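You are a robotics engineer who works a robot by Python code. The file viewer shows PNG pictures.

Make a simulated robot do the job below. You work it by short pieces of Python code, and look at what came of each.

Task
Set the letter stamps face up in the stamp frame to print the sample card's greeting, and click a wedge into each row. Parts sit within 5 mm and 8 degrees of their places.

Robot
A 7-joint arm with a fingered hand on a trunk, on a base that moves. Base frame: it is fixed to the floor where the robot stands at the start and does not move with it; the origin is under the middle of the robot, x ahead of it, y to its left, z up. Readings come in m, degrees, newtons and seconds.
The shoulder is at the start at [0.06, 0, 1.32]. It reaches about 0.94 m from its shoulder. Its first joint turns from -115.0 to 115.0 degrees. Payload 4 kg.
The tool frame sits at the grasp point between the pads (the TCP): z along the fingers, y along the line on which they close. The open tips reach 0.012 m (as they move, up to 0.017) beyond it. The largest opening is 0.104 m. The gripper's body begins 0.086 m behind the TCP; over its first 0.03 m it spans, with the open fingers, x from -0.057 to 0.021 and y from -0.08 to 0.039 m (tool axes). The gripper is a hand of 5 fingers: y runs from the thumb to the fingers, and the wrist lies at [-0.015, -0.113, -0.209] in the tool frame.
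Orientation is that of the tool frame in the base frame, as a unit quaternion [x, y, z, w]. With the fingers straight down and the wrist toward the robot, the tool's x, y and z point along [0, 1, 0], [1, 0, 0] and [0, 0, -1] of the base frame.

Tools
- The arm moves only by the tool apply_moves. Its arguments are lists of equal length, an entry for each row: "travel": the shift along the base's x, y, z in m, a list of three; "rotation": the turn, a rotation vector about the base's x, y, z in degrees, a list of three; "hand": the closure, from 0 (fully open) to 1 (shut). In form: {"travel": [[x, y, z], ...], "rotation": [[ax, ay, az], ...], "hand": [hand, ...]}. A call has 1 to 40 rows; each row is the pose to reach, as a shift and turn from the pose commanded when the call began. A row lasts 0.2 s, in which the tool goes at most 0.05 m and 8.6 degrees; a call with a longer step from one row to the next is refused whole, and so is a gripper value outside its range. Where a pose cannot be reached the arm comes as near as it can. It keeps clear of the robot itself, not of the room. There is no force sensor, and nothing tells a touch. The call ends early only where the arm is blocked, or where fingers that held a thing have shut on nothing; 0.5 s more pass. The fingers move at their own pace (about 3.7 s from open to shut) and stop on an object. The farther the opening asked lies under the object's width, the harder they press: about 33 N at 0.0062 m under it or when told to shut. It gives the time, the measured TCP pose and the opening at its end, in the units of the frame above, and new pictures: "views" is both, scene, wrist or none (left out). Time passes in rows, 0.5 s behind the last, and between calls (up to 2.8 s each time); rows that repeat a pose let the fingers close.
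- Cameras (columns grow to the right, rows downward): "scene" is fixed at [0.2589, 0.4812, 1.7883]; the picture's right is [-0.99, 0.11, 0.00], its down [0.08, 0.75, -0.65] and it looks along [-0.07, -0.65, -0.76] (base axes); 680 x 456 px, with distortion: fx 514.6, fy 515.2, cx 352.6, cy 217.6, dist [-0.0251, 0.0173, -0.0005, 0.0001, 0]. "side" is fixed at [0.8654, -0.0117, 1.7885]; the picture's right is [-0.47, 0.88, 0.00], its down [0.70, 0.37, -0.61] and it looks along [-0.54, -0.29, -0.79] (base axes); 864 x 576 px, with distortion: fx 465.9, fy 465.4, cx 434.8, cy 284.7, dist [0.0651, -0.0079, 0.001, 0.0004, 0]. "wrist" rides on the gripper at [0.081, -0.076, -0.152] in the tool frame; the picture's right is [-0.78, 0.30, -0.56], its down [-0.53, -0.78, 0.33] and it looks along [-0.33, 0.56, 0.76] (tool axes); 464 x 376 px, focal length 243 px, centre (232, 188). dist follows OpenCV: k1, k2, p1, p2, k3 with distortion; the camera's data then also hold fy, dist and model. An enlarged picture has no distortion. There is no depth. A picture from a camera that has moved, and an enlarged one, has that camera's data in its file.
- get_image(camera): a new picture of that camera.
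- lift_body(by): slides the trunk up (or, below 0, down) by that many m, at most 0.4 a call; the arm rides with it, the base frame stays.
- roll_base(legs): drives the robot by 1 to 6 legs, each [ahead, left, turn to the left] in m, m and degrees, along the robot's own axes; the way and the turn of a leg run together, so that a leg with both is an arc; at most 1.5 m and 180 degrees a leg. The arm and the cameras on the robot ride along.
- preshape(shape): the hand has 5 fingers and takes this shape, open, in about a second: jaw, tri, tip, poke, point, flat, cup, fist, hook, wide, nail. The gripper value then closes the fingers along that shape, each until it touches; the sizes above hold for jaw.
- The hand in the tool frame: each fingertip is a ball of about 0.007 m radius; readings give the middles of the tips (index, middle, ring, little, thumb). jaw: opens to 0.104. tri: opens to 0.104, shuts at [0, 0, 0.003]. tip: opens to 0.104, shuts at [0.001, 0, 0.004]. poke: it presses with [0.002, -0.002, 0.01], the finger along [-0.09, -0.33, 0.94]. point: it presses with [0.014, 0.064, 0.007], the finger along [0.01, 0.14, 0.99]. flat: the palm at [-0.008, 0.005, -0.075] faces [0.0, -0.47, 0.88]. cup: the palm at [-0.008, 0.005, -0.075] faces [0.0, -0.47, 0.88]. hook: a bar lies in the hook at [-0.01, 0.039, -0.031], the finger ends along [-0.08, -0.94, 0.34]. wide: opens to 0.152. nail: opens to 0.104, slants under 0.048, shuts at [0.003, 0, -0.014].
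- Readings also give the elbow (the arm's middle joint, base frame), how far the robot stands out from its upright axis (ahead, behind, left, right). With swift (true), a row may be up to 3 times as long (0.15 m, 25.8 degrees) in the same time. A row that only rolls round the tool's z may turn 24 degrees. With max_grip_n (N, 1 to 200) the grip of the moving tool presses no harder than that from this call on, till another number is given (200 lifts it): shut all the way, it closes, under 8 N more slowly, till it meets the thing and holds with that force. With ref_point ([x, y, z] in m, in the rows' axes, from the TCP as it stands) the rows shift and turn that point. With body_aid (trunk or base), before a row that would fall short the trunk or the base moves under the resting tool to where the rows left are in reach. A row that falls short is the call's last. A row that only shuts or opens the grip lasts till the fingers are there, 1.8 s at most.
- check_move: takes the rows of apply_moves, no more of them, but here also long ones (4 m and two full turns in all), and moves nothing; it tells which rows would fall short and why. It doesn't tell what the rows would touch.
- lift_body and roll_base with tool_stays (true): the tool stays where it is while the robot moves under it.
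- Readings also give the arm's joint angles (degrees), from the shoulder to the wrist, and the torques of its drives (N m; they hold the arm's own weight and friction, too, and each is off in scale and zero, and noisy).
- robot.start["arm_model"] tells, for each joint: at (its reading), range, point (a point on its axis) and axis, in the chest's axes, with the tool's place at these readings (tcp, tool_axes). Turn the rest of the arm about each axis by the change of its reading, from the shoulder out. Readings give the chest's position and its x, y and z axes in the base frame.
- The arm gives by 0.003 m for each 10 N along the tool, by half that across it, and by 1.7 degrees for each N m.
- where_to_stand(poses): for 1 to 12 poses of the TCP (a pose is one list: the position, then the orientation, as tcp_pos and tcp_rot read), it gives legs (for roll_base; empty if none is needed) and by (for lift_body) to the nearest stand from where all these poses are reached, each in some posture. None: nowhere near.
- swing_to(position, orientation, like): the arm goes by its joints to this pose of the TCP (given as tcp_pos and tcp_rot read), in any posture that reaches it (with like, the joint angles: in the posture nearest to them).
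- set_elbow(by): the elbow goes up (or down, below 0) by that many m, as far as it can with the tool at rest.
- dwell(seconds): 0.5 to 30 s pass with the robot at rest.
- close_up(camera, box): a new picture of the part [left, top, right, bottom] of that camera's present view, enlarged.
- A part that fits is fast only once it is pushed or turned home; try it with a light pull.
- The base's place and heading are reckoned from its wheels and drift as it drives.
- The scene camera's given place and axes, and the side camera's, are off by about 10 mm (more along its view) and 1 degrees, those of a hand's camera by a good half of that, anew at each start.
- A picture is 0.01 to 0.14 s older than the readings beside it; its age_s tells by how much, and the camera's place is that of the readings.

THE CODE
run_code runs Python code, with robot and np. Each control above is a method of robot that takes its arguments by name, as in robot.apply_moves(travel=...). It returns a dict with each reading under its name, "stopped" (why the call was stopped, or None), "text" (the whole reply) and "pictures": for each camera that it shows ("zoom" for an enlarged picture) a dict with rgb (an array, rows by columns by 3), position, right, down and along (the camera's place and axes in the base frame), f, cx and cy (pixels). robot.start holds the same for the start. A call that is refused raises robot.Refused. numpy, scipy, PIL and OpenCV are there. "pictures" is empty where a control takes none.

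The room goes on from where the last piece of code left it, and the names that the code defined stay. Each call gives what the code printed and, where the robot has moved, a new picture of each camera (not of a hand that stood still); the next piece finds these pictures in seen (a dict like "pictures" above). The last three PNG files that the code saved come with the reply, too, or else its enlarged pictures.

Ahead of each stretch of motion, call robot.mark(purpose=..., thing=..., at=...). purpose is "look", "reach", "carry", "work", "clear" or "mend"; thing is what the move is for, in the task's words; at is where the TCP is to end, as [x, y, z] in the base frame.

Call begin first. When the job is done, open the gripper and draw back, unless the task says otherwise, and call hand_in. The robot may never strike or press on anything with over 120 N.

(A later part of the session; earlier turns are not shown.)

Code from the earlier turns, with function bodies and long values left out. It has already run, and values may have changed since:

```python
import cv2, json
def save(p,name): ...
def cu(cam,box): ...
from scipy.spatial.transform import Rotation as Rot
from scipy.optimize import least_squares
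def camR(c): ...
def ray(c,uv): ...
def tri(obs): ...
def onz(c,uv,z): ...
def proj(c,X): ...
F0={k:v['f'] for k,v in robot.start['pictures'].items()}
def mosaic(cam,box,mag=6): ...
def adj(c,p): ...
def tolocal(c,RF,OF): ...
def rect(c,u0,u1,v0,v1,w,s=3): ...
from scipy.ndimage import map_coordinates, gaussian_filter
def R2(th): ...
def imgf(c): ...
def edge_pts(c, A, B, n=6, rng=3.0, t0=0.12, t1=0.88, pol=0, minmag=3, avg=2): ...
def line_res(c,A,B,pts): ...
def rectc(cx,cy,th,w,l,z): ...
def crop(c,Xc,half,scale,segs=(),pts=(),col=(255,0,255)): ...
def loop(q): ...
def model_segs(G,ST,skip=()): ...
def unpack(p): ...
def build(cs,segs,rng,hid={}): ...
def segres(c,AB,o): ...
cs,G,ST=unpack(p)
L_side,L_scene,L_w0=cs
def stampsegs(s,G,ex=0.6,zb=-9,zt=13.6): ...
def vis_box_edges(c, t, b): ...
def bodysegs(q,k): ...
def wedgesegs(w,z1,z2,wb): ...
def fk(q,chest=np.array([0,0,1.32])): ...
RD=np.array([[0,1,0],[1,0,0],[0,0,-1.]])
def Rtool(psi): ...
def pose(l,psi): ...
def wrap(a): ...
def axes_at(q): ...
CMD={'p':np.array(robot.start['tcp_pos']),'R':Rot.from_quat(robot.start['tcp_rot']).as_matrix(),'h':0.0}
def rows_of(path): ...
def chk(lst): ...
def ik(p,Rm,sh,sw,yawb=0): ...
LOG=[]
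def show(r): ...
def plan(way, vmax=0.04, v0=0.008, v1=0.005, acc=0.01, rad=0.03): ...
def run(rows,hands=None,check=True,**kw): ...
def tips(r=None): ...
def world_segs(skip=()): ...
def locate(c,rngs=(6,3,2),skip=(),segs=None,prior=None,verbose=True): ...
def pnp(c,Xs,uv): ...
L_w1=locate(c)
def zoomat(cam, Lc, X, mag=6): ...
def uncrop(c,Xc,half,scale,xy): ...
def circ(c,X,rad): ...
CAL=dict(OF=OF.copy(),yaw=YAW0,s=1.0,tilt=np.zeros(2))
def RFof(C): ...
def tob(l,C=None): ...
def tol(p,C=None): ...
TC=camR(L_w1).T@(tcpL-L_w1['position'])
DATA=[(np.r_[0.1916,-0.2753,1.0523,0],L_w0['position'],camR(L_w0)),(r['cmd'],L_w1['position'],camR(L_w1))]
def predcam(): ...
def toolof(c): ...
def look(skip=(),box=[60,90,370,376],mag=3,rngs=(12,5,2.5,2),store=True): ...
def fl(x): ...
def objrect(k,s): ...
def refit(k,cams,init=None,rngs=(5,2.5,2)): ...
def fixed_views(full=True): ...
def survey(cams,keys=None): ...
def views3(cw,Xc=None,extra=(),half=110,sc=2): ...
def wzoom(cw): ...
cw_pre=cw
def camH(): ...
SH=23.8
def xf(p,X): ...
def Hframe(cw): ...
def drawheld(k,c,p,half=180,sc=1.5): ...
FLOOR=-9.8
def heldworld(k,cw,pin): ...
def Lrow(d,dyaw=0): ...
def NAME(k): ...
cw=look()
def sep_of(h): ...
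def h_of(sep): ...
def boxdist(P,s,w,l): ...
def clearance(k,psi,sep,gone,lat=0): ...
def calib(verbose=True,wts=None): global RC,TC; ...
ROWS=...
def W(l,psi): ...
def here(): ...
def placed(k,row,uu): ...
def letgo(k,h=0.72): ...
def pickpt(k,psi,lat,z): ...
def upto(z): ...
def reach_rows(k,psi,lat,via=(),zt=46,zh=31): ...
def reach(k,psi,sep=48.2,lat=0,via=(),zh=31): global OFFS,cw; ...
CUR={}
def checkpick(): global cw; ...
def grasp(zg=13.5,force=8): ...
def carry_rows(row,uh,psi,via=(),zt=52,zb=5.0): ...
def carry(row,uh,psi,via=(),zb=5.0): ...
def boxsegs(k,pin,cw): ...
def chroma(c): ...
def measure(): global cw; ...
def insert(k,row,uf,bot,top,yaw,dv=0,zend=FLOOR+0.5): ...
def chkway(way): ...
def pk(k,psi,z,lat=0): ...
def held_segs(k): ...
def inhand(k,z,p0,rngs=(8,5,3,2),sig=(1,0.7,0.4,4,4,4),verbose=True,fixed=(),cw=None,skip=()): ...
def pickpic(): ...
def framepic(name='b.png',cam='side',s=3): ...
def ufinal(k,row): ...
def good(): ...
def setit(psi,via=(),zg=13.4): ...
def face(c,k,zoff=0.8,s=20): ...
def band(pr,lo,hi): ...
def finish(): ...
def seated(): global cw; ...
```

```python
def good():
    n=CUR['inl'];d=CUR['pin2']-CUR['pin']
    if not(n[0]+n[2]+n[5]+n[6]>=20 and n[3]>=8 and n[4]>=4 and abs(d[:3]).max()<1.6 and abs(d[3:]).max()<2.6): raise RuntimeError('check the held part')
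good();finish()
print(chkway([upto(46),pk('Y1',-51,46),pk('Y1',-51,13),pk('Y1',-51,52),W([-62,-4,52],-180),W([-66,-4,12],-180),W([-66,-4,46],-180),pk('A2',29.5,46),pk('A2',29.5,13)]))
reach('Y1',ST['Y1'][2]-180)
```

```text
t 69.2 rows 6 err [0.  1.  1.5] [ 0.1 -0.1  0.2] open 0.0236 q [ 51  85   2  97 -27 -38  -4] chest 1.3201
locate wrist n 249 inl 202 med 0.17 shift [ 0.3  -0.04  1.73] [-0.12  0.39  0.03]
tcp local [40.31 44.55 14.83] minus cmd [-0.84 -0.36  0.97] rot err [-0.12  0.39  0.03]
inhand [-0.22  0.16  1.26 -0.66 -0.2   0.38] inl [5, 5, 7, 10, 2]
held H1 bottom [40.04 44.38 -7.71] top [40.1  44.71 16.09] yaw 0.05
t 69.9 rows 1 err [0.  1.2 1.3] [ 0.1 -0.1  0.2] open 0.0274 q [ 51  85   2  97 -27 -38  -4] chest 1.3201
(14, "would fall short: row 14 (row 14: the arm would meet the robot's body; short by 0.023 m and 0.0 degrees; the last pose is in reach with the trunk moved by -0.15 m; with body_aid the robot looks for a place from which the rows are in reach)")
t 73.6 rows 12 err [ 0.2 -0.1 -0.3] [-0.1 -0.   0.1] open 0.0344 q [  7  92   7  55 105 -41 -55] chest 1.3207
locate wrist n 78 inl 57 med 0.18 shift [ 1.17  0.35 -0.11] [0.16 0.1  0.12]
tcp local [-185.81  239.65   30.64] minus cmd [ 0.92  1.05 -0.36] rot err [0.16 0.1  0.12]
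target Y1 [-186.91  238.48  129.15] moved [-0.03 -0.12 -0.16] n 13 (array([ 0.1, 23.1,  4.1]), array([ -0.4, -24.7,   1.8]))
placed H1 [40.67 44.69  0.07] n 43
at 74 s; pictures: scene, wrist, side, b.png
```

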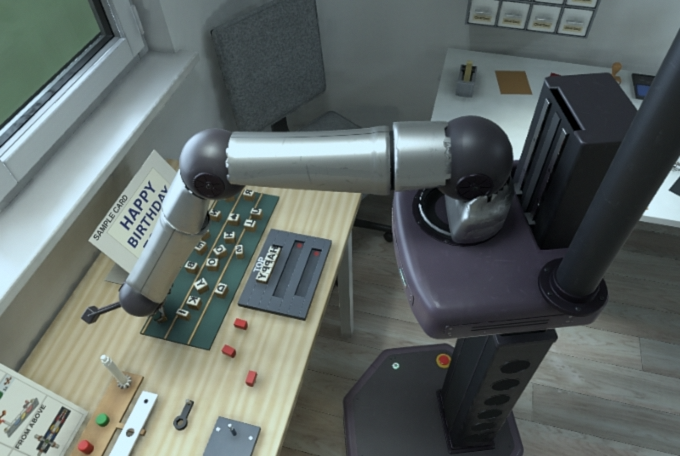

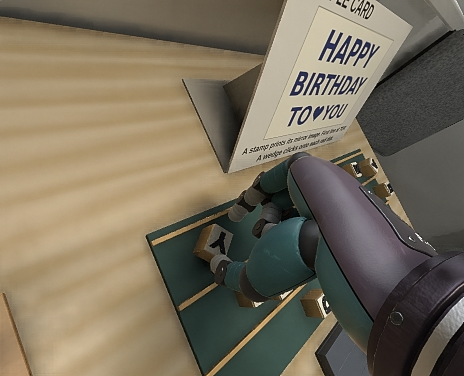

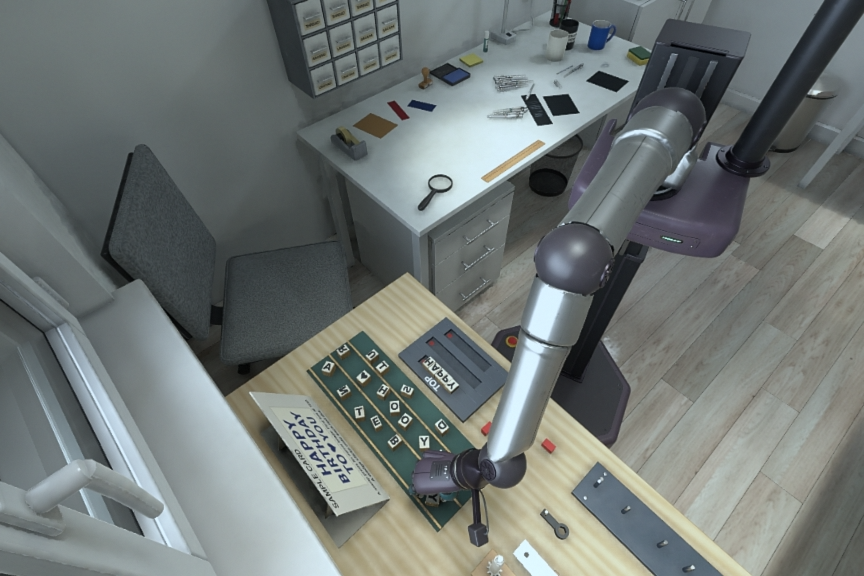

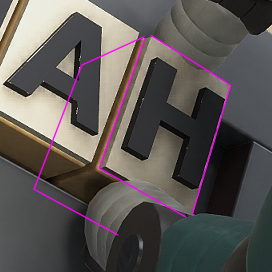

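```python
robot.mark(purpose='reach',thing='letter stamp Y',at=fl(tob(pickpt('Y1',0,0,13.8))))
r=robot.lift_body(by=-0.15,tool_stays=True);LOG.append({k:v for k,v in r.items() if k!='pictures'});print(r['stopped'],1000*(r['tcp_pos']-CMD['p']),r['joint angles'],r['chest position'])
for cam,Lc in (('side',L_side),('scene',L_scene)):
    z=zoomat(cam,Lc,[0,0,0]);z2=locate(z);print(z['given']['position'],proj(z2,[0,0,0])-proj(z,[0,0,0]))
checkpick()
print(robot.check_move(travel=[[0,0,0]],rotation=[[0,0,0]],hand=[CMD['h']])['text'],CMD['p']+CMD['R']@tips()[0]/1000,CMD['p']+CMD['R']@tips()[1]/1000)
def cyc(k,pp,uu,row,pq): return [pk(k,pp,46),pk(k,pp,13),pk(k,pp,52),W([uu,G['v'+row],52],pq),W([uu,G['v'+row],12],pq),W([uu,G['v'+row],46],pq)]
print(chkway(cyc('Y1',-51,-64,'2',-180)+cyc('A2',29.5,-42,'2',-180)))
print(chkway([upto(46)]+cyc('D',-94,-22,'2',0)+cyc('R',-2,36,'2',0)+cyc('U',1,-53,'3',0)))
print(chkway([upto(46)]+cyc('T1',60,52,'3',-180)))
```

```text
None [0.0669 0.0794 2.5042] [9.0, 69.5, 9.6, 72.9, 108.8, -44.5, -59.9] [0.0026, 0.0005, 1.1689]
locate side n 353 inl 316 med 0.19 shift [ 0.13  2.7  -2.04] [-0.15 -0.03 -0.05]
[ 0.8654 -0.0117  1.7885] [[0.1592 0.0716]]
locate scene n 305 inl 288 med 0.09 shift [-2.12 -0.27 -1.34] [ 0.03 -0.1  -0.03]
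[0.2589 0.4812 1.7883] [[-0.0224 -0.1334]]
locate wrist n 82 inl 45 med 0.47 shift [  0.69  -1.03 -11.87] [-1.01 -1.5   0.71]
tcp local [-181.54  236.18   22.6 ] minus cmd [ 5.2  -2.43 -8.4 ] rot err [-1.01 -1.5   0.71]
target Y1 [-186.63  238.28  127.76] moved [ 0.25 -0.33 -1.55] n 5 (array([ 0.1, 23.1,  4.1]), array([ -0.4, -24.7,   1.8]))
every row is in reach
fingertips at the last pose, as now bent (base frame): [[0.664, -0.152, 0.803], [0.646, -0.13, 0.854], [0.63, -0.133, 0.863], [0.619, -0.136, 0.869], [0.648, -0.108, 0.805]] [ 0.663  -0.1529  0.8017] [ 0.6465 -0.108   0.804 ]
(20, 'every row is in reach')
(20, 'every row is in reach')
(11, 'every row is in reach')
at 76 s; pictures: scene, wrist, side, 386_zoom.png, 387_zoom.png, 388_zoom.png
```

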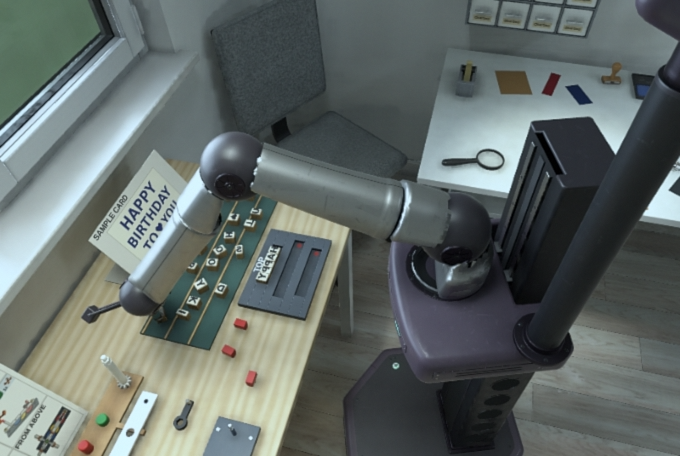

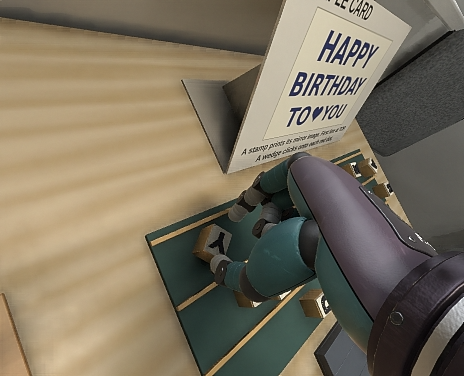

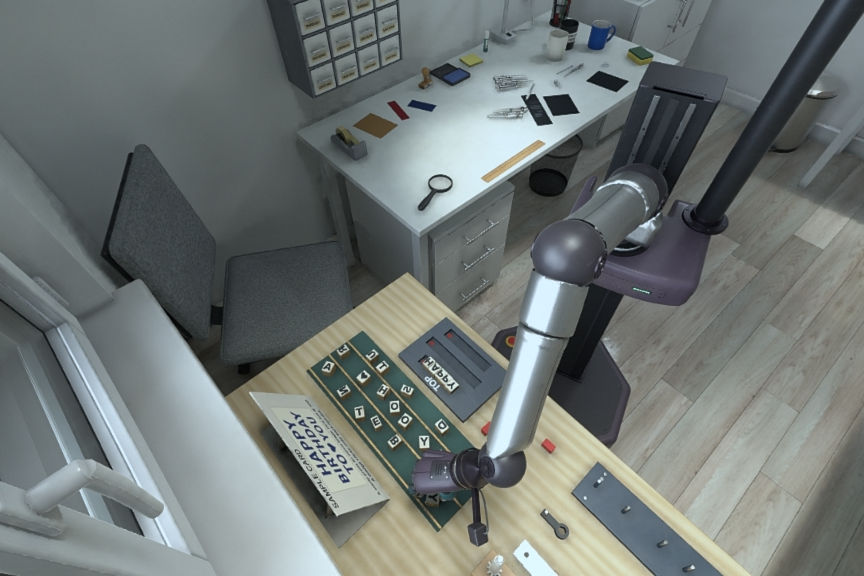

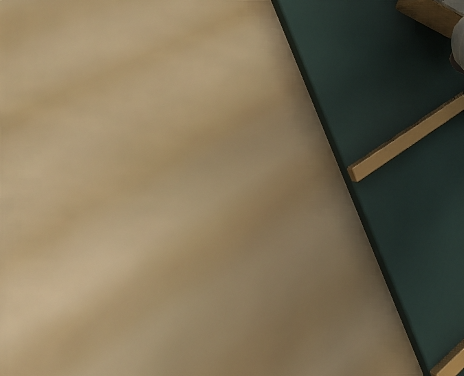

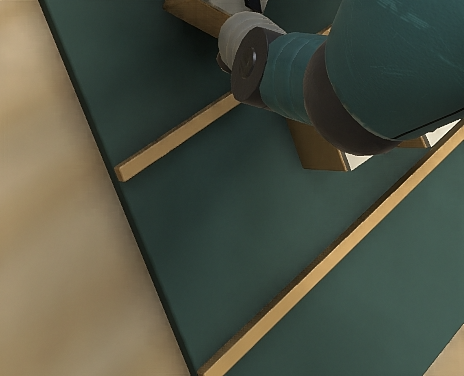

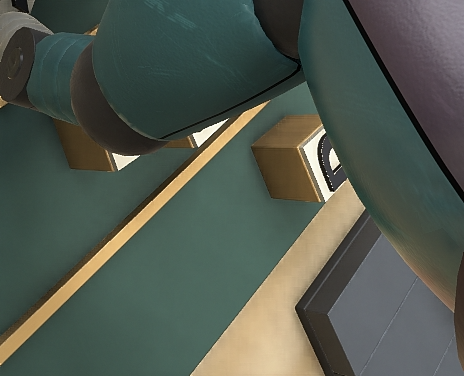

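```python
DATA.pop()
# card plane patches
cO=np.array([-125.1,299.5,-9.5]);cU=np.array([1.,0,0]);cV=np.array([0,395-299.5,153.7+9.5]);cV/=np.linalg.norm(cV)
ref=mosaic('scene',[80,140,215,300],6);ref.update({k:L_scene[k] for k in('position','right','down','along')})
def patch(c,X,half,st=0.5):
    a,b=np.meshgrid(np.arange(-half,half+.01,st),np.arange(-half,half+.01,st));Pp=X+a.reshape(-1,1)*cU+b.reshape(-1,1)*cV
    if ((Pp-c['position'])@c['along']).min()<30: return None
    q=proj(c,Pp).astype(np.float32);h,w=c['rgb'].shape[:2]
    if q.min()<3 or q[:,0].max()>w-4 or q[:,1].max()>h-4: return None
    if '_g' not in c: c['_g']=imgf(c).mean(2)
    return cv2.GaussianBlur(cv2.remap(c['_g'],q[:,0].reshape(a.shape),q[:,1].reshape(a.shape),cv2.INTER_LINEAR),(0,0),1.0)
def match(c,X,T,srch=5):
    I=patch(c,X,10+srch)
    if I is None: return None
    m=cv2.matchTemplate(I,T,cv2.TM_CCOEFF_NORMED);j,i=np.unravel_index(m.argmax(),m.shape)
    if m[j,i]<0.88 or min(i,j)<1 or max(i,j)>m.shape[0]-2: return None
    di=0.5*(m[j,i-1]-m[j,i+1])/(m[j,i-1]-2*m[j,i]+m[j,i+1]);dj=0.5*(m[j-1,i]-m[j+1,i])/(m[j-1,i]-2*m[j,i]+m[j+1,i])
    return proj(c,X+((i+di)*.5-srch)*cU+((j+dj)*.5-srch)*cV)[0]
CP=[]
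for b in (12,25,62,95,128,175):
    for a in np.arange(20,290,24):
        X=cO+a*cU+b*cV;T=patch(ref,X,10)
        if T is None: continue
        gy,gx=np.gradient(T);ev=np.linalg.eigvalsh(np.cov(gx.ravel(),gy.ravel()))
        if ev[0]<8: continue
        ob=[(ref,proj(ref,X)[0])]+[(c,q) for c in (L_side,L_w0,L_w1) for q in [match(c,X,T)] if q is not None]
        if len(ob)<3: continue
        Xn,e=tri(ob)
        if max(e)<0.5: CP.append((Xn,patch(ref,Xn,10),max(e)))
print(len(CP),np.mean([c[2] for c in CP]))
# rails and mat: far (silhouette) edges only
def static_segs(q,pos):
    S=[]
    for k,(u0,u1,v0,v1,z,pol) in enumerate([(q[0],q[1],q[2],q[3],q[4],-1)]+[(q[0],q[1],v-q[8]/2,v+q[8]/2,q[9],1) for v in q[5:8]]):
        r_=rectc((u0+u1)/2,(v0+v1)/2,0,u1-u0,v1-v0,z)
        for j,(A,B) in enumerate(loop(r_)):
            if k>0 and j%2: continue
            n=np.array([[0,-1,0],[1,0,0],[0,1,0],[-1,0,0]][j])
            if (pos-A)@n<-5:
                m=3 if j%2 else 8
                for i in range(m): S.append(('mat',A+(B-A)*i/m,A+(B-A)*(i+1)/m,4,pol))
    return S
QS=np.array([-233.8,233.7,100.5,269.5,-8.5,149,204,259,4,-5.3]);cs=[L_side,L_scene,L_w0,L_w1,cw_pre]
for rng in (5,3,2):
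    ob=[build([c],static_segs(QS,c['position']),rng)[0] for c in cs]
    s=least_squares(lambda q:np.concatenate([segres(c,np.array([(s[1],s[2]) for s in static_segs(q,c['position'])]),o) for c,o in zip(cs,ob)]),QS,loss='cauchy',f_scale=0.5);QS=s.x
print(QS.round(2),len(s.fun),np.median(abs(s.fun)))
HANDPOLY=np.array([(203,258),(212,250),(243,255),(250,235),(224,214),(240,183),(295,148),(325,156),(430,248),(470,248),(470,380),(360,380),(318,310),(310,290),(262,306),(215,290)],np.float32)
def locate_w(c,skip=(),rngs=(10,5,2.5,2)):
    imgf(c);c0=c;segs=world_segs(skip)+static_segs(QS,c['position'])
    AB=np.array([(s[1],s[2]) for s in segs]);keep=((AB-c['position'])@c['along']>40).all(1);segs=[s for s,k in zip(segs,keep) if k];AB=AB[keep]
    patch(c,c['position']+200*c['along'],1)
    m=[(X,match(c,X,T)) for X,T,e in CP];m=[a for a in m if a[1] is not None];PX=np.array([a[0] for a in m]).reshape(-1,3);PQ=np.array([a[1] for a in m]).reshape(-1,2)
    p=np.zeros(6);lev=camR(c)@TC
    for rng in rngs:
        I,Q=build([c],segs,rng)[0];raw_=(Q-[c['cx'],c['cy']])/c['f']*F0['wrist']+[232,188]
        k_=np.array([cv2.pointPolygonTest(HANDPOLY,(float(a),float(b)),False)<0 for a,b in raw_]);o=(I[k_],Q[k_])
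        def f(p):
            a=adj(c0,p);return np.r_[segres(a,AB,o),(proj(a,PX)-PQ).ravel()]
        for it in range(4):
            w_=1/np.sqrt(1+(f(p)/(max(.4,rng/6)*(3 if it==0 else 1)))**2)
            p=least_squares(lambda x:np.r_[w_*f(x)/max(.5,rng/4),(x[:3]+np.cross(x[3:],lev))/1.5,x[3:]/0.008],p,x_scale=[1,1,1,.004,.004,.004]).x
        c=adj(c0,p)
    e=f(p);c['q']='pts %d inl %d/%d med %.2f'%(len(m),(abs(e)<.6).sum(),len(e),np.median(abs(e)));c['ok']=(abs(e)<.6).sum()>60 and np.median(abs(e))<0.4;return c
def offs(cmd,pos,Rm):
    Rt=RFof(CAL).T@R2(cmd[3])@RD;return pos+Rm@TC-tol(cmd[:3])-Rt@np.r_[CAL['toff'],0]
def look(skip=(),box=[40,50,400,376],mag=3,store=True):
    M=mosaic('wrist',box,mag);M.update(predcam());c=locate_w(M,skip)
    p,Rt=toolof(c);e=np.degrees(Rot.from_matrix(Rt@(RFof(CAL).T@CMD['R']).T).as_rotvec());o=offs(here(),c['position'],camR(c));c['off']=o
    print('tcp',p.round(1),'off',o.round(2),'rot',e.round(1),c['q'])
    if not c['ok'] or abs(o).max()>4.5: CUR['bad']=c;raise RuntimeError('poor location')
    if store: DATA.append((here(),c['position'],camR(c)))
    return c
N_LOW=len(DATA)
checkpick();pickpic()
```

```text
17 0.18191062361419816
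[-233.92  233.62  100.68  269.42   -8.76  149.28  205.04  260.82    3.7    -4.54] 470 0.0840622166575935
tcp [-185.6  239.6   32. ] off [1.26 0.99 0.99] rot [0.2 0.2 0.1] pts 8 inl 125/136 med 0.17
target Y1 [-186.78  238.5   129.18] moved [ 0.1  -0.1  -0.13] n 14 (array([ 0.1, 23.1,  4.1]), array([ -0.4, -24.7,   1.8]))
at 76 s; pictures: a.png
```

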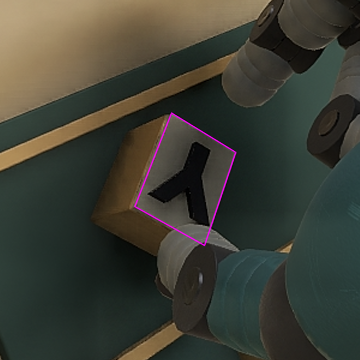

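```python
def revert():
    o=[offs(*d) for d in DATA[N_LOW:-1] if abs(d[0][3]-CMD['yaw'])<10 and np.linalg.norm(d[0][:3]-CMD['p'])<0.075]
    if len(o)<2: return np.zeros(3)
    return 0.4*(np.mean(o,0)-offs(*DATA[-1]))
def finish():
    k=CUR['k'];row=CUR['row'];tipz=max(t[2] for t in tips())
    zend=max(FLOOR+0.2,(7.1+tipz)+CUR['pin2'][2]-SH);b,t,y=CUR['held'];e=revert()
    insert(k,row,ufinal(k,row),b+e,t+e,y,zend=zend);seated()
    placed(k,row,CUR['seat'][1][0]);CUR['new']=[k];letgo(k,0.73);calib(False)
def setit(psi,via=(),zg=13.6):
    k=CUR['k'];row=[i for i in ROWS if k in ROWS[i]][0];assert CUR['ok']
    grasp(zg);carry(row,ufinal(k,row)+5,psi,via,zb=5.5);good();finish()
setit(-180)
```

```text
t 79.2 rows 5 err [ 0.7 -0.4  0.3] [-0.1 -0.   0.1] open 0.0192 q [  8  72   9  72 108 -44 -58] chest 1.1688
tips [ 0.8 16.8  4.2] [  0.1 -19.7   3.3]
t 84.1 rows 21 err [0.7 0.  2.3] [0.3 0.  0. ] open 0.0192 q [ 47  70  33  89 145 -72  20] chest 1.1704
tcp [-59.8  -4.2  27.8] off [ 1.36 -0.06  0.52] rot [0.  0.1 0.1] pts 0 inl 190/239 med 0.26
inhand [ 0.87 -0.8   2.18 -0.5   0.02  0.57] inl [5, 10, 10, 10, 12, 6, 10, 2, 0, 0, 0, 0, 0, 0, 0]
held Y1 bottom [-60.68  -3.19   6.15] top [-60.64  -3.39  29.95] yaw -179.37
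slot v -3.93
t 85.8 rows 6 err [ 0.9 -0.7  0.8] [ 0.   0.2 -0. ] open 0.019 q [ 46  72  32  88 145 -70  22] chest 1.1704
tcp [-64.8  -4.5  11.8] off [1.67 0.32 0.24] rot [-0.1 -0.2 -0.1] pts 0 inl 176/223 med 0.25
inhand [ 0.88 -0.75  2.19 -0.04 -0.48  0.75] inl [5, 10, 10, 10, 10]
held Y1 bottom [-65.79  -3.75  -9.81] top [-65.67  -3.74  13.99] yaw 179.98
t 88.2 rows 1 err [ 1.2 -0.4  0.5] [ 0.   0.2 -0. ] open 0.0256 q [ 46  72  32  88 145 -70  22] chest 1.1704
at 88 s; pictures: scene, wrist, side, a.png, b.png
```

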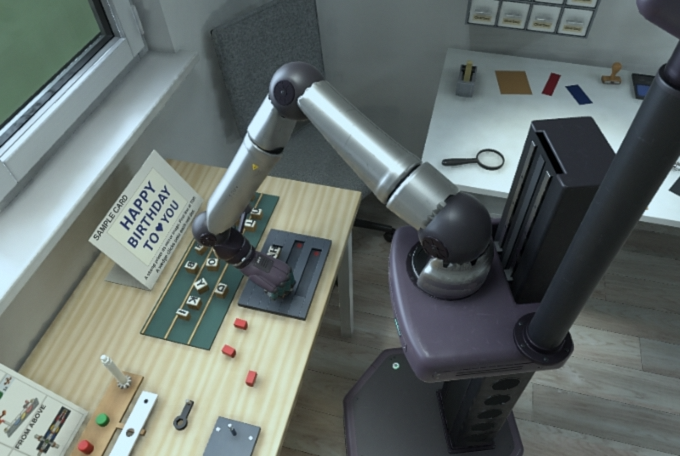

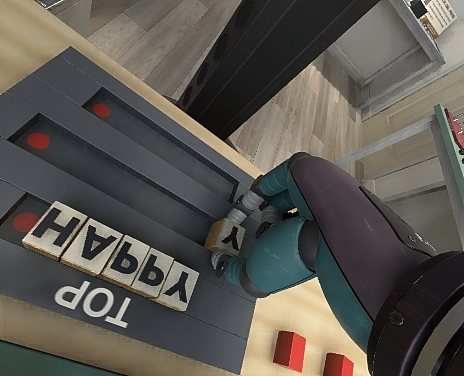

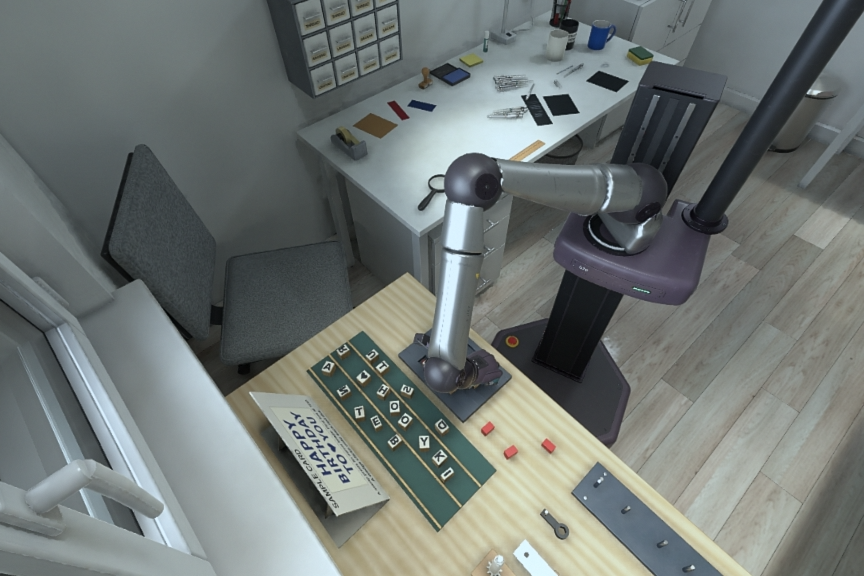

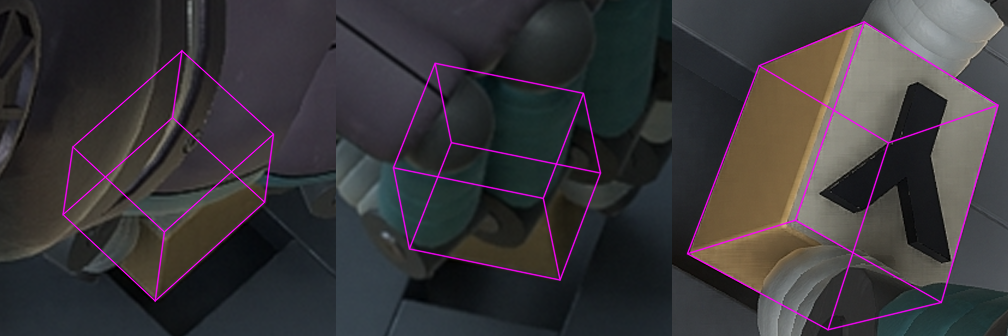

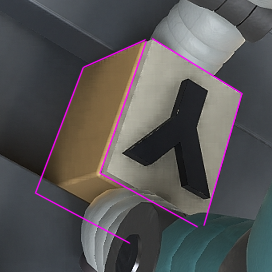

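```python
print(tips())
reach('A2',ST['A2'][2]+180);pickpic()
print('A2 +',chkway(cyc('A2',29.5,-42,'2',180)[1:]+cyc('D',86,-22,'2',180)+cyc('H2',18,0,'2',180)))
print('A2 + H2 rev',chkway(cyc('A2',29.5,-42,'2',180)[1:]+cyc('D',86,-22,'2',180)+cyc('H2',198,0,'2',0)))
print('A2 -',chkway(cyc('A2',29.5,-42,'2',-180)[1:]+cyc('D',-94,-22,'2',0)+cyc('H2',18,0,'2',-180)+cyc('T2',-179,18,'2',0)[:3]))
print('A2 - T1',chkway(cyc('A2',29.5,-42,'2',-180)[1:]+cyc('T1',-120,18,'2',0)))
```

```text
(array([ 1.9, 18. ,  3.6]), array([ -0.4, -20.1,   3.6]))
t 95.8 rows 31 err [ 0.7  0.4 -0. ] [ 0.1  0.2 -0.1] open 0.0342 q [ 65  82  22  46  20  43 -87] chest 1.1687
tcp [194.4 230.3  31. ] off [0.88 1.16 0.01] rot [-0.4  0.2  0.1] pts 0 inl 183/204 med 0.12
target A2 [ 193.53  229.15 -150.55] moved [-0.04  0.04 -0.04] n 22 (array([ 0.5, 24.9,  4. ]), array([  0.3, -23.5,   2.6]))
placed Y1 [-65.88  -4.39  -0.27] n 48
A2 + (25, 'every row is in reach')
A2 + H2 rev (24, 'would fall short: row 16, 17, 18, 19 (row 16: joint 6, 7 at its end (1 is at the shoulder); short by 0.059 m and 5.0 degrees; another posture of the arm reaches the last pose; with body_aid the robot looks for a place from which the rows are in reach)')
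A2 - (28, 'every row is in reach')
A2 - T1 (15, 'every row is in reach')
at 96 s; pictures: scene, wrist, side, a.png
```

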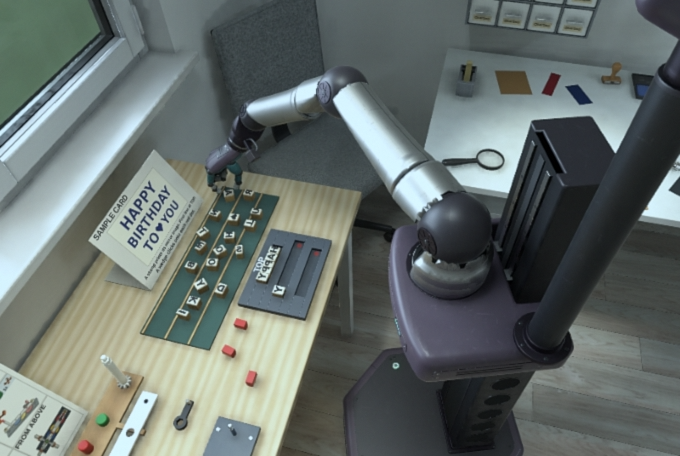

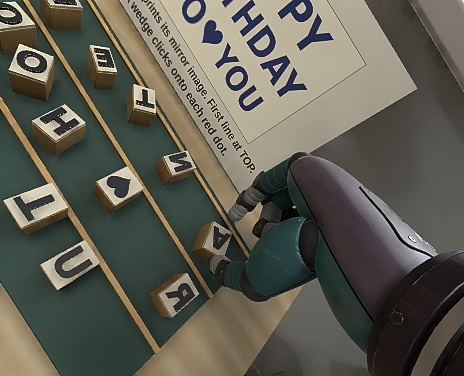

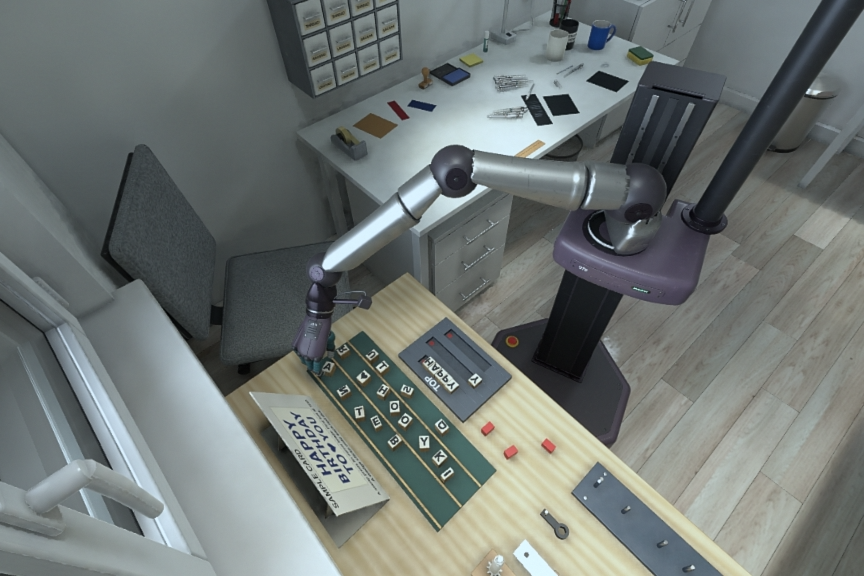

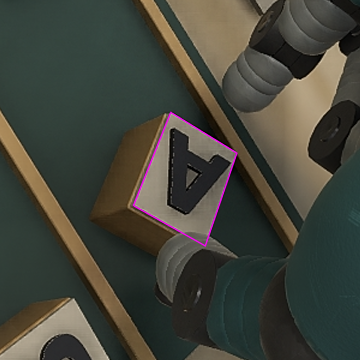

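```python
def finish():
    k=CUR['k'];row=CUR['row'];tipz=max(t[2] for t in tips())
    zend=max(FLOOR+0.4,(8.2+tipz)+CUR['pin2'][2]-SH);b,t,y=CUR['held'];e=revert()
    insert(k,row,ufinal(k,row),b+e,t+e,y,zend=zend);seated();release()
def release():
    k=CUR['k'];row=CUR['row']
    placed(k,row,CUR['seat'][1][0]);CUR['new']=[k];letgo(k,0.72);calib(False);a,b=tips();print('sep',a[1]-b[1])
    if a[1]-b[1]<41: raise RuntimeError('not open')
def setit(psi,via=(),zg=13.9):
    k=CUR['k'];row=[i for i in ROWS if k in ROWS[i]][0];assert CUR['ok']
    grasp(zg);carry(row,ufinal(k,row)+5.5,psi,via,zb=5.5);good();finish()
setit(-180)
reach('D',ST['D'][2])
```

```text
t 98.3 rows 5 err [1.1 0.3 1.6] [ 0.1  0.2 -0.1] open 0.0233 q [ 65  84  22  45  20  42 -88] chest 1.1687
tips [ 1.6 16.6  4.1] [  0.4 -18.8   2.1]
t 105.2 rows 31 err [ 1.  -0.1  2. ] [0.  0.  0.1] open 0.0232 q [ 49  70  32  89 145 -72  18] chest 1.1687
tcp [-38.2  -4.4  28.3] off [ 0.52 -0.3   0.73] rot [ 0.1 -0.1  0.2] pts 0 inl 185/232 med 0.26
inhand [ 0.39 -0.34  0.97 -0.98  0.04  0.42] inl [4, 10, 5, 10, 12, 6, 10, 1, 0, 0, 1, 0, 0, 1, 1]
held A2 bottom [-38.53  -3.69   5.44] top [-38.6   -4.09  29.24] yaw -179.34
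slot v -3.93
t 106.7 rows 6 err [ 2.  -0.2  2.4] [ 0.   0.2 -0.1] open 0.0222 q [ 48  72  31  88 144 -71  19] chest 1.1688
tcp [-44.5  -4.7  13.4] off [-0.13 -0.29  0.47] rot [-0.1 -0.1  0.1] pts 0 inl 185/235 med 0.30
inhand [-0.34 -0.64  0.91 -0.44 -0.22 -1.55] inl [4, 10, 7, 10, 10]
held A2 bottom [-44.19  -3.93  -9.44] top [-44.16  -4.06  14.36] yaw 177.85
t 108.6 rows 1 err [ 1.9 -0.2  1.9] [ 0.2  0.1 -0.1] open 0.0281 q [ 48  72  31  88 144 -71  19] chest 1.1687
sep 44.3
t 112.3 rows 16 err [-0.3  1.1  0.9] [ 0.3  0.2 -0.1] open 0.0312 q [ 30  70  32  85 105 -71 -27] chest 1.1685
tcp [-94.2 126.5  31.9] off [-0.16 -1.26  0.86] rot [ 0.1  0.2 -0.1] pts 0 inl 373/394 med 0.08
target D [-94.08 127.7  -94.08] moved [-0.05 -0.01 -0.04] n 17 (array([ 0.4, 22.9,  3.7]), array([  0.4, -24.8,   2.7]))
placed A2 [-44.2   -4.19  -2.29] n 40
at 112 s; pictures: scene, wrist, side, a.png, b.png
```

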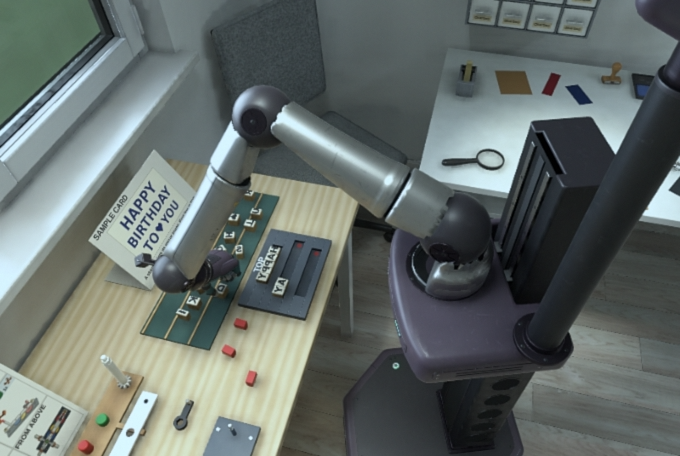

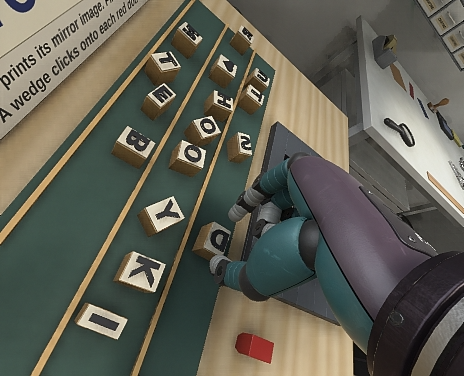

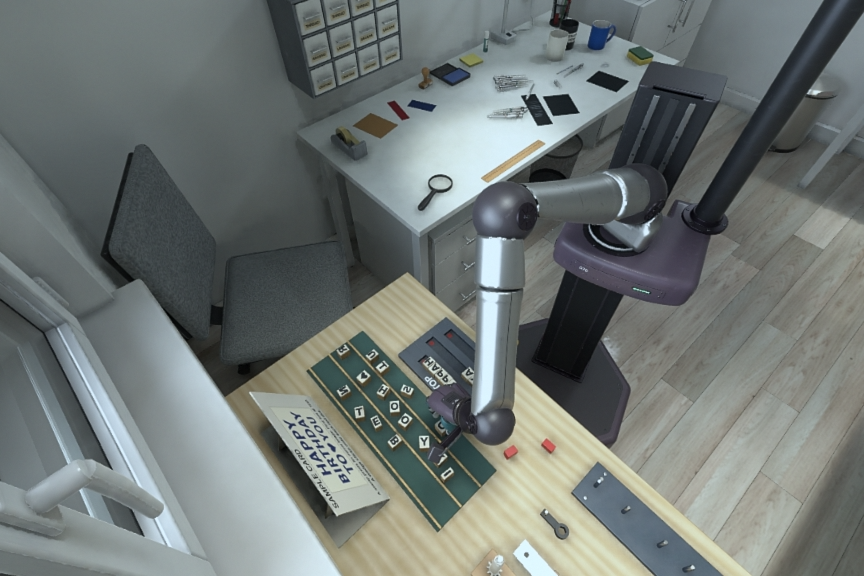

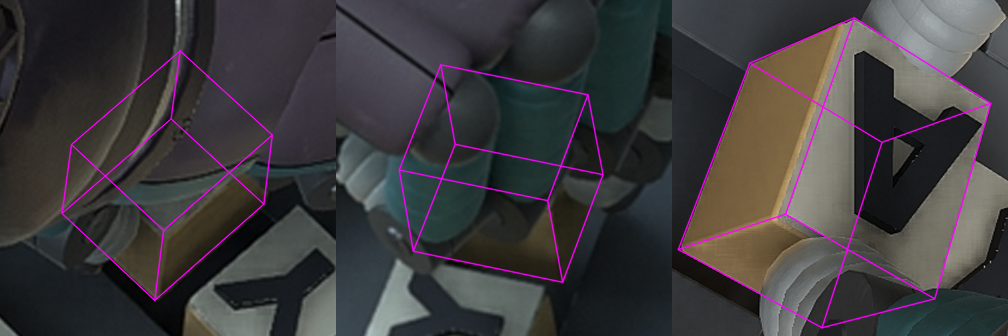

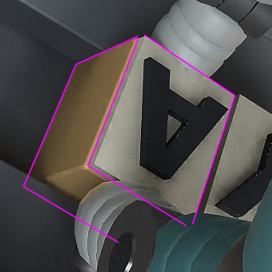

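```python
def ufinal(k,row):
    i=ROWS[row].index(k)
    if i==0: return G['l'+row]+ST[k][3]/2+0.9
    j=ROWS[row][i-1];return ST[j][0]+(ST[j][3]+ST[k][3])/2+1.1+0.1*abs(ST[j][2])
_rel=release
def release():
    k=CUR['k'];row=CUR['row'];_rel();i=ROWS[row].index(k);CUR['new']=ROWS[row][max(0,i-1):i+1]
setit(0)
reach('H2',ST['H2'][2]-180)
```

```text
t 114.8 rows 5 err [1.4 0.5 0.6] [ 0.3  0.2 -0.1] open 0.0218 q [ 29  73  31  83 104 -70 -26] chest 1.1685
tips [ 0.4 15.2  4.2] [ -0.6 -20.5   2.9]
t 118.9 rows 17 err [ 0.5 -0.1 -1.2] [ 0.1 -0.3 -0.1] open 0.0218 q [ 66  61  22 127  -8 -36 -33] chest 1.1695
tcp [-16.6  -3.5  26. ] off [ 0.64  0.2  -1.5 ] rot [0.2 0.5 0. ] pts 1 inl 392/428 med 0.15
inhand [ 1.06 -1.14  2.51  1.06  0.46  1.02] inl [4, 5, 10, 10, 12, 6, 6, 4, 1, 2, 4, 3, 5, 6, 3]
held D bottom [-15.95  -4.18   4.75] top [-15.54  -4.67  28.55] yaw 1.06
slot v -3.93
t 120.5 rows 6 err [-0.  -0.8  0.7] [ 0.1 -0.1  0.1] open 0.0217 q [ 64  63  21 126  -6 -38 -33] chest 1.1695
tcp [-23.5  -3.   13.3] off [ 0.7   0.37 -0.46] rot [0.2 0.5 0.1] pts 0 inl 306/338 med 0.14
inhand [ 0.7  -0.8   2.52  0.22  0.27 -0.84] inl [4, 6, 10, 10, 2]
held D bottom [-23.08  -3.7   -7.99] top [-22.75  -3.82  15.8 ] yaw -1.83
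t 122.0 rows 1 err [ 0.5 -0.7  0.8] [ 0.1 -0.2 -0.1] open 0.0285 q [ 64  63  21 126  -6 -38 -33] chest 1.1695
sep 45.599999999999994
t 124.6 rows 10 err [ 1.3 -0.5  0.8] [ 0.2  0.3 -0.2] open 0.0308 q [ 72  72  37  87 -26   7 -38] chest 1.1695
tcp [ 58.4 171.4  31. ] off [0.6  0.79 0.03] rot [-0.4  0.4 -0.2] pts 7 inl 267/296 med 0.14
target H2 [ 57.83 170.63 198.19] moved [0.03 0.01 0.1 ] n 22 (array([ 0.1, 22.9,  4.1]), array([ -0.3, -24.2,   3.2]))
placed A2 [-44.38  -4.28  -1.42] n 48
placed D [-23.28  -3.6   -0.67] n 44
at 125 s; pictures: scene, wrist, side, a.png, b.png
```

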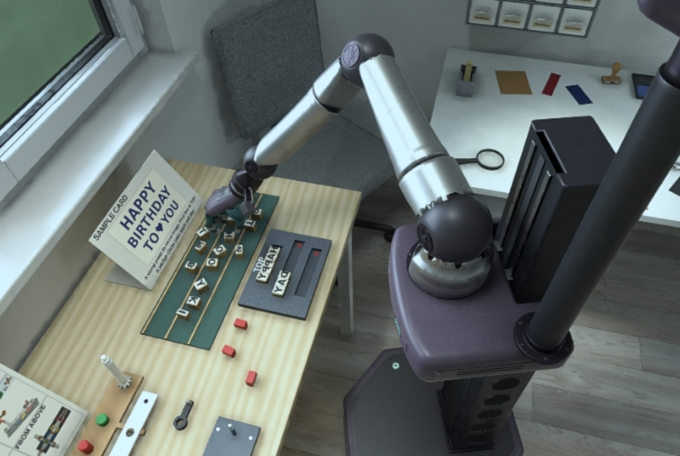

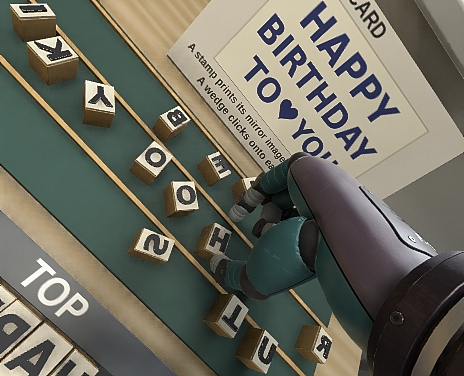

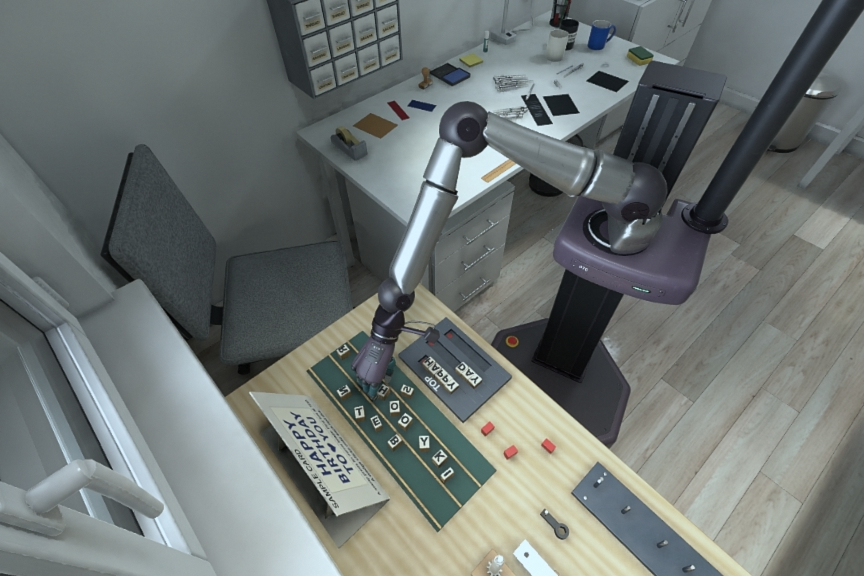

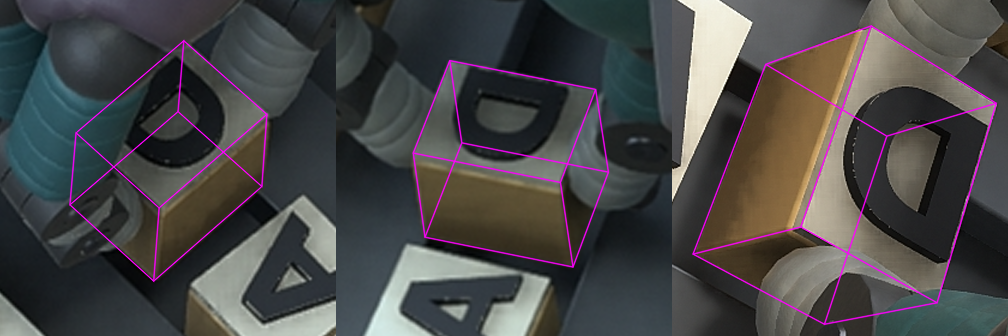

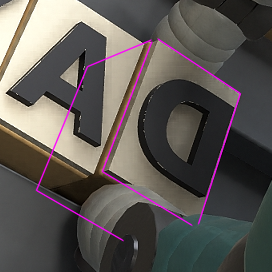

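```python
setit(-180)
print(chkway([upto(46)]+cyc('T2',-179.3,18,'2',0)+cyc('R',-2,36,'2',0)))
reach('T2',ST['T2'][2]-360,lat=1.0)
```

```text
t 127.2 rows 5 err [ 0.6 -0.2  0.3] [ 0.2  0.2 -0.3] open 0.0187 q [ 72  75  37  86 -26   6 -39] chest 1.1695
tips [ 1.1 16.8  4.7] [  0.  -19.    2.6]
t 133.8 rows 30 err [1.  1.3 0.7] [ 0.4  0.2 -0.1] open 0.0193 q [ 50  69  27  87 147 -72  12] chest 1.1683
tcp [ 1.1 -4.4 26.4] off [-0.87 -0.27 -1.16] rot [-0.2  0.1 -0.1] pts 0 inl 187/220 med 0.22
inhand [-0.55 -0.43  1.88 -0.92  0.4   0.01] inl [5, 6, 10, 10, 12, 6, 10, 3, 0, 0, 0, 0, 0, 2, 1]
held H2 bottom [ 1.76 -3.7   4.46] top [ 1.66 -3.96 28.26] yaw 179.95
slot v -3.93
t 135.5 rows 6 err [2.2 0.4 0.6] [ 0.4  0.2 -0.2] open 0.0193 q [ 50  70  27  86 146 -71  12] chest 1.1683
tcp [-3.9 -4.2 13.7] off [-0.23  0.21 -0.26] rot [-0.2  0.1 -0.1] pts 0 inl 172/204 med 0.22
inhand [-0.52 -0.37  1.88 -0.77  0.54 -0.04] inl [5, 2, 10, 10, 10]
held H2 bottom [-3.21 -3.63 -8.17] top [-3.39 -3.83 15.63] yaw 179.93
t 137.0 rows 1 err [1.8 0.4 0.3] [ 0.4  0.2 -0.2] open 0.0306 q [ 50  70  27  86 146 -71  12] chest 1.1683
sep 44.3
(15, 'every row is in reach')
t 139.4 rows 9 err [-1.  -3.1  3. ] [-0.   0.3 -0.2] open 0.033 q [ 47  87  29  38 141 -98  -7] chest 1.1687
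tcp [108.3 134.3  32.4] off [2.81 0.15 1.41] rot [ 0.  -0.5 -0.2] pts 0 inl 197/211 med 0.19
target T2 [106.57 134.21 180.55] moved [ 0.11  0.03 -0.11] n 18 (array([-0.7, 22.9,  4.2]), array([ -0.8, -24.1,   3.6]))
placed D [-23.27  -3.59  -0.64] n 47
placed H2 [-3.57 -3.86 -0.36] n 44
at 139 s; pictures: scene, wrist, side, a.png, b.png
```

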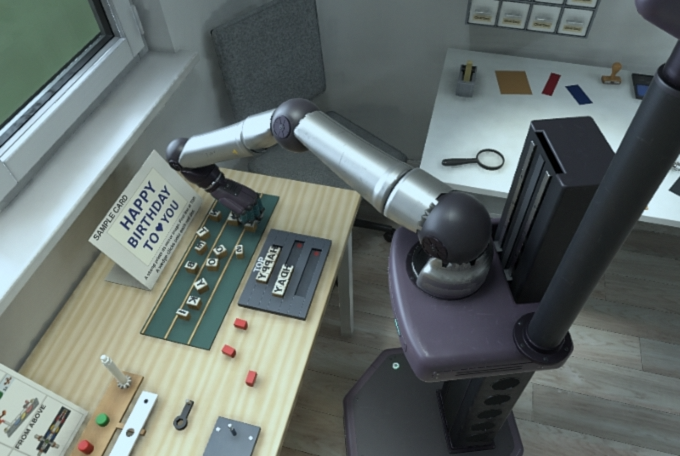

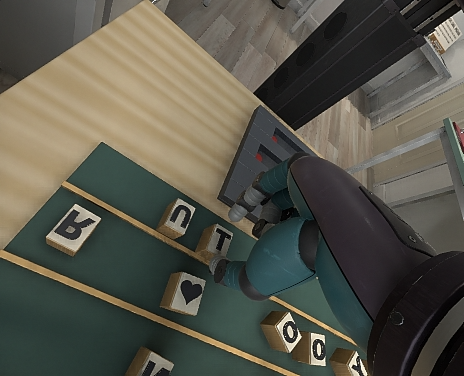

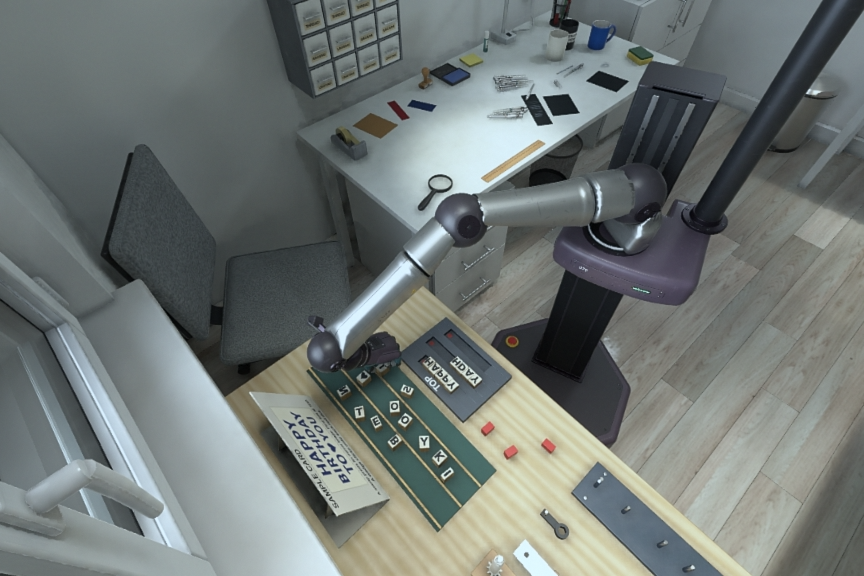

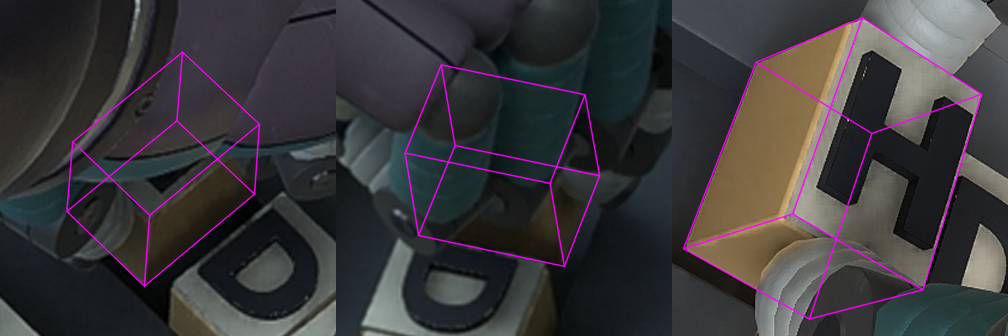

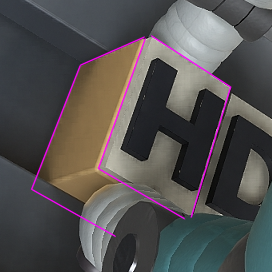

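```python
setit(0,zg=14.1)
reach('R',ST['R'][2])
```

```text
t 142.0 rows 5 err [ 0.9 -1.   1.9] [-0.1  0.2 -0.2] open 0.0236 q [ 46  89  29  36 141 -97  -7] chest 1.1687
tips [ 0.6 18.4  3.4] [  0.5 -19.1   3.2]
t 148.1 rows 28 err [ 1.8 -1.   2.5] [-0.2  0.1  0.1] open 0.0234 q [ 73  60  22 124 -13 -30 -34] chest 1.1706
tcp [23.3 -3.  27. ] off [ 0.6   0.76 -0.76] rot [-0.1  0.1  0.2] pts 0 inl 414/475 med 0.16
inhand [-2.28  0.84  2.29 -0.45 -1.08  0.97] inl [6, 8, 10, 10, 12, 6, 4, 5, 6, 4, 8, 4, 7, 7, 8]
held T2 bottom [21.46 -2.38  5.48] top [21.07 -2.13 29.28] yaw 1.13
slot v -3.93
t 149.6 rows 6 err [ 0.7 -1.5  2.2] [-0.   0.3  0.2] open 0.0234 q [ 71  63  22 124 -11 -33 -34] chest 1.1706
tcp [18.3 -4.4 13.2] off [0.36 0.7  0.26] rot [-0.1  0.1  0.3] pts 0 inl 324/380 med 0.16
inhand [-2.3   0.83  2.28 -0.26 -0.6   1.08] inl [6, 8, 9, 10, 1]
held T2 bottom [16.2  -3.72 -8.28] top [16.01 -3.53 15.51] yaw 0.25
t 150.9 rows 1 err [ 0.5 -1.3  2.1] [-0.   0.3  0.2] open 0.0291 q [ 71  63  21 124 -11 -33 -34] chest 1.1706
sep 44.3
t 153.6 rows 11 err [1.4 0.7 2.2] [0.2 0.1 0. ] open 0.0341 q [ 77  75  34  74 -21  10 -33] chest 1.169
tcp [207.  177.4  32.5] off [-0.    0.4   1.48] rot [-0.2  0.5  0. ] pts 0 inl 124/132 med 0.08
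target R [207.04 177.    -2.02] moved [ 0.02 -0.02  0.07] n 17 (array([-0.2, 23.3,  3.5]), array([  0.3, -24.1,   2.3]))
placed H2 [-3.98 -3.91 -0.07] n 44
placed T2 [16.76 -3.96 -0.01] n 48
at 154 s; pictures: scene, wrist, side, a.png, b.png
```

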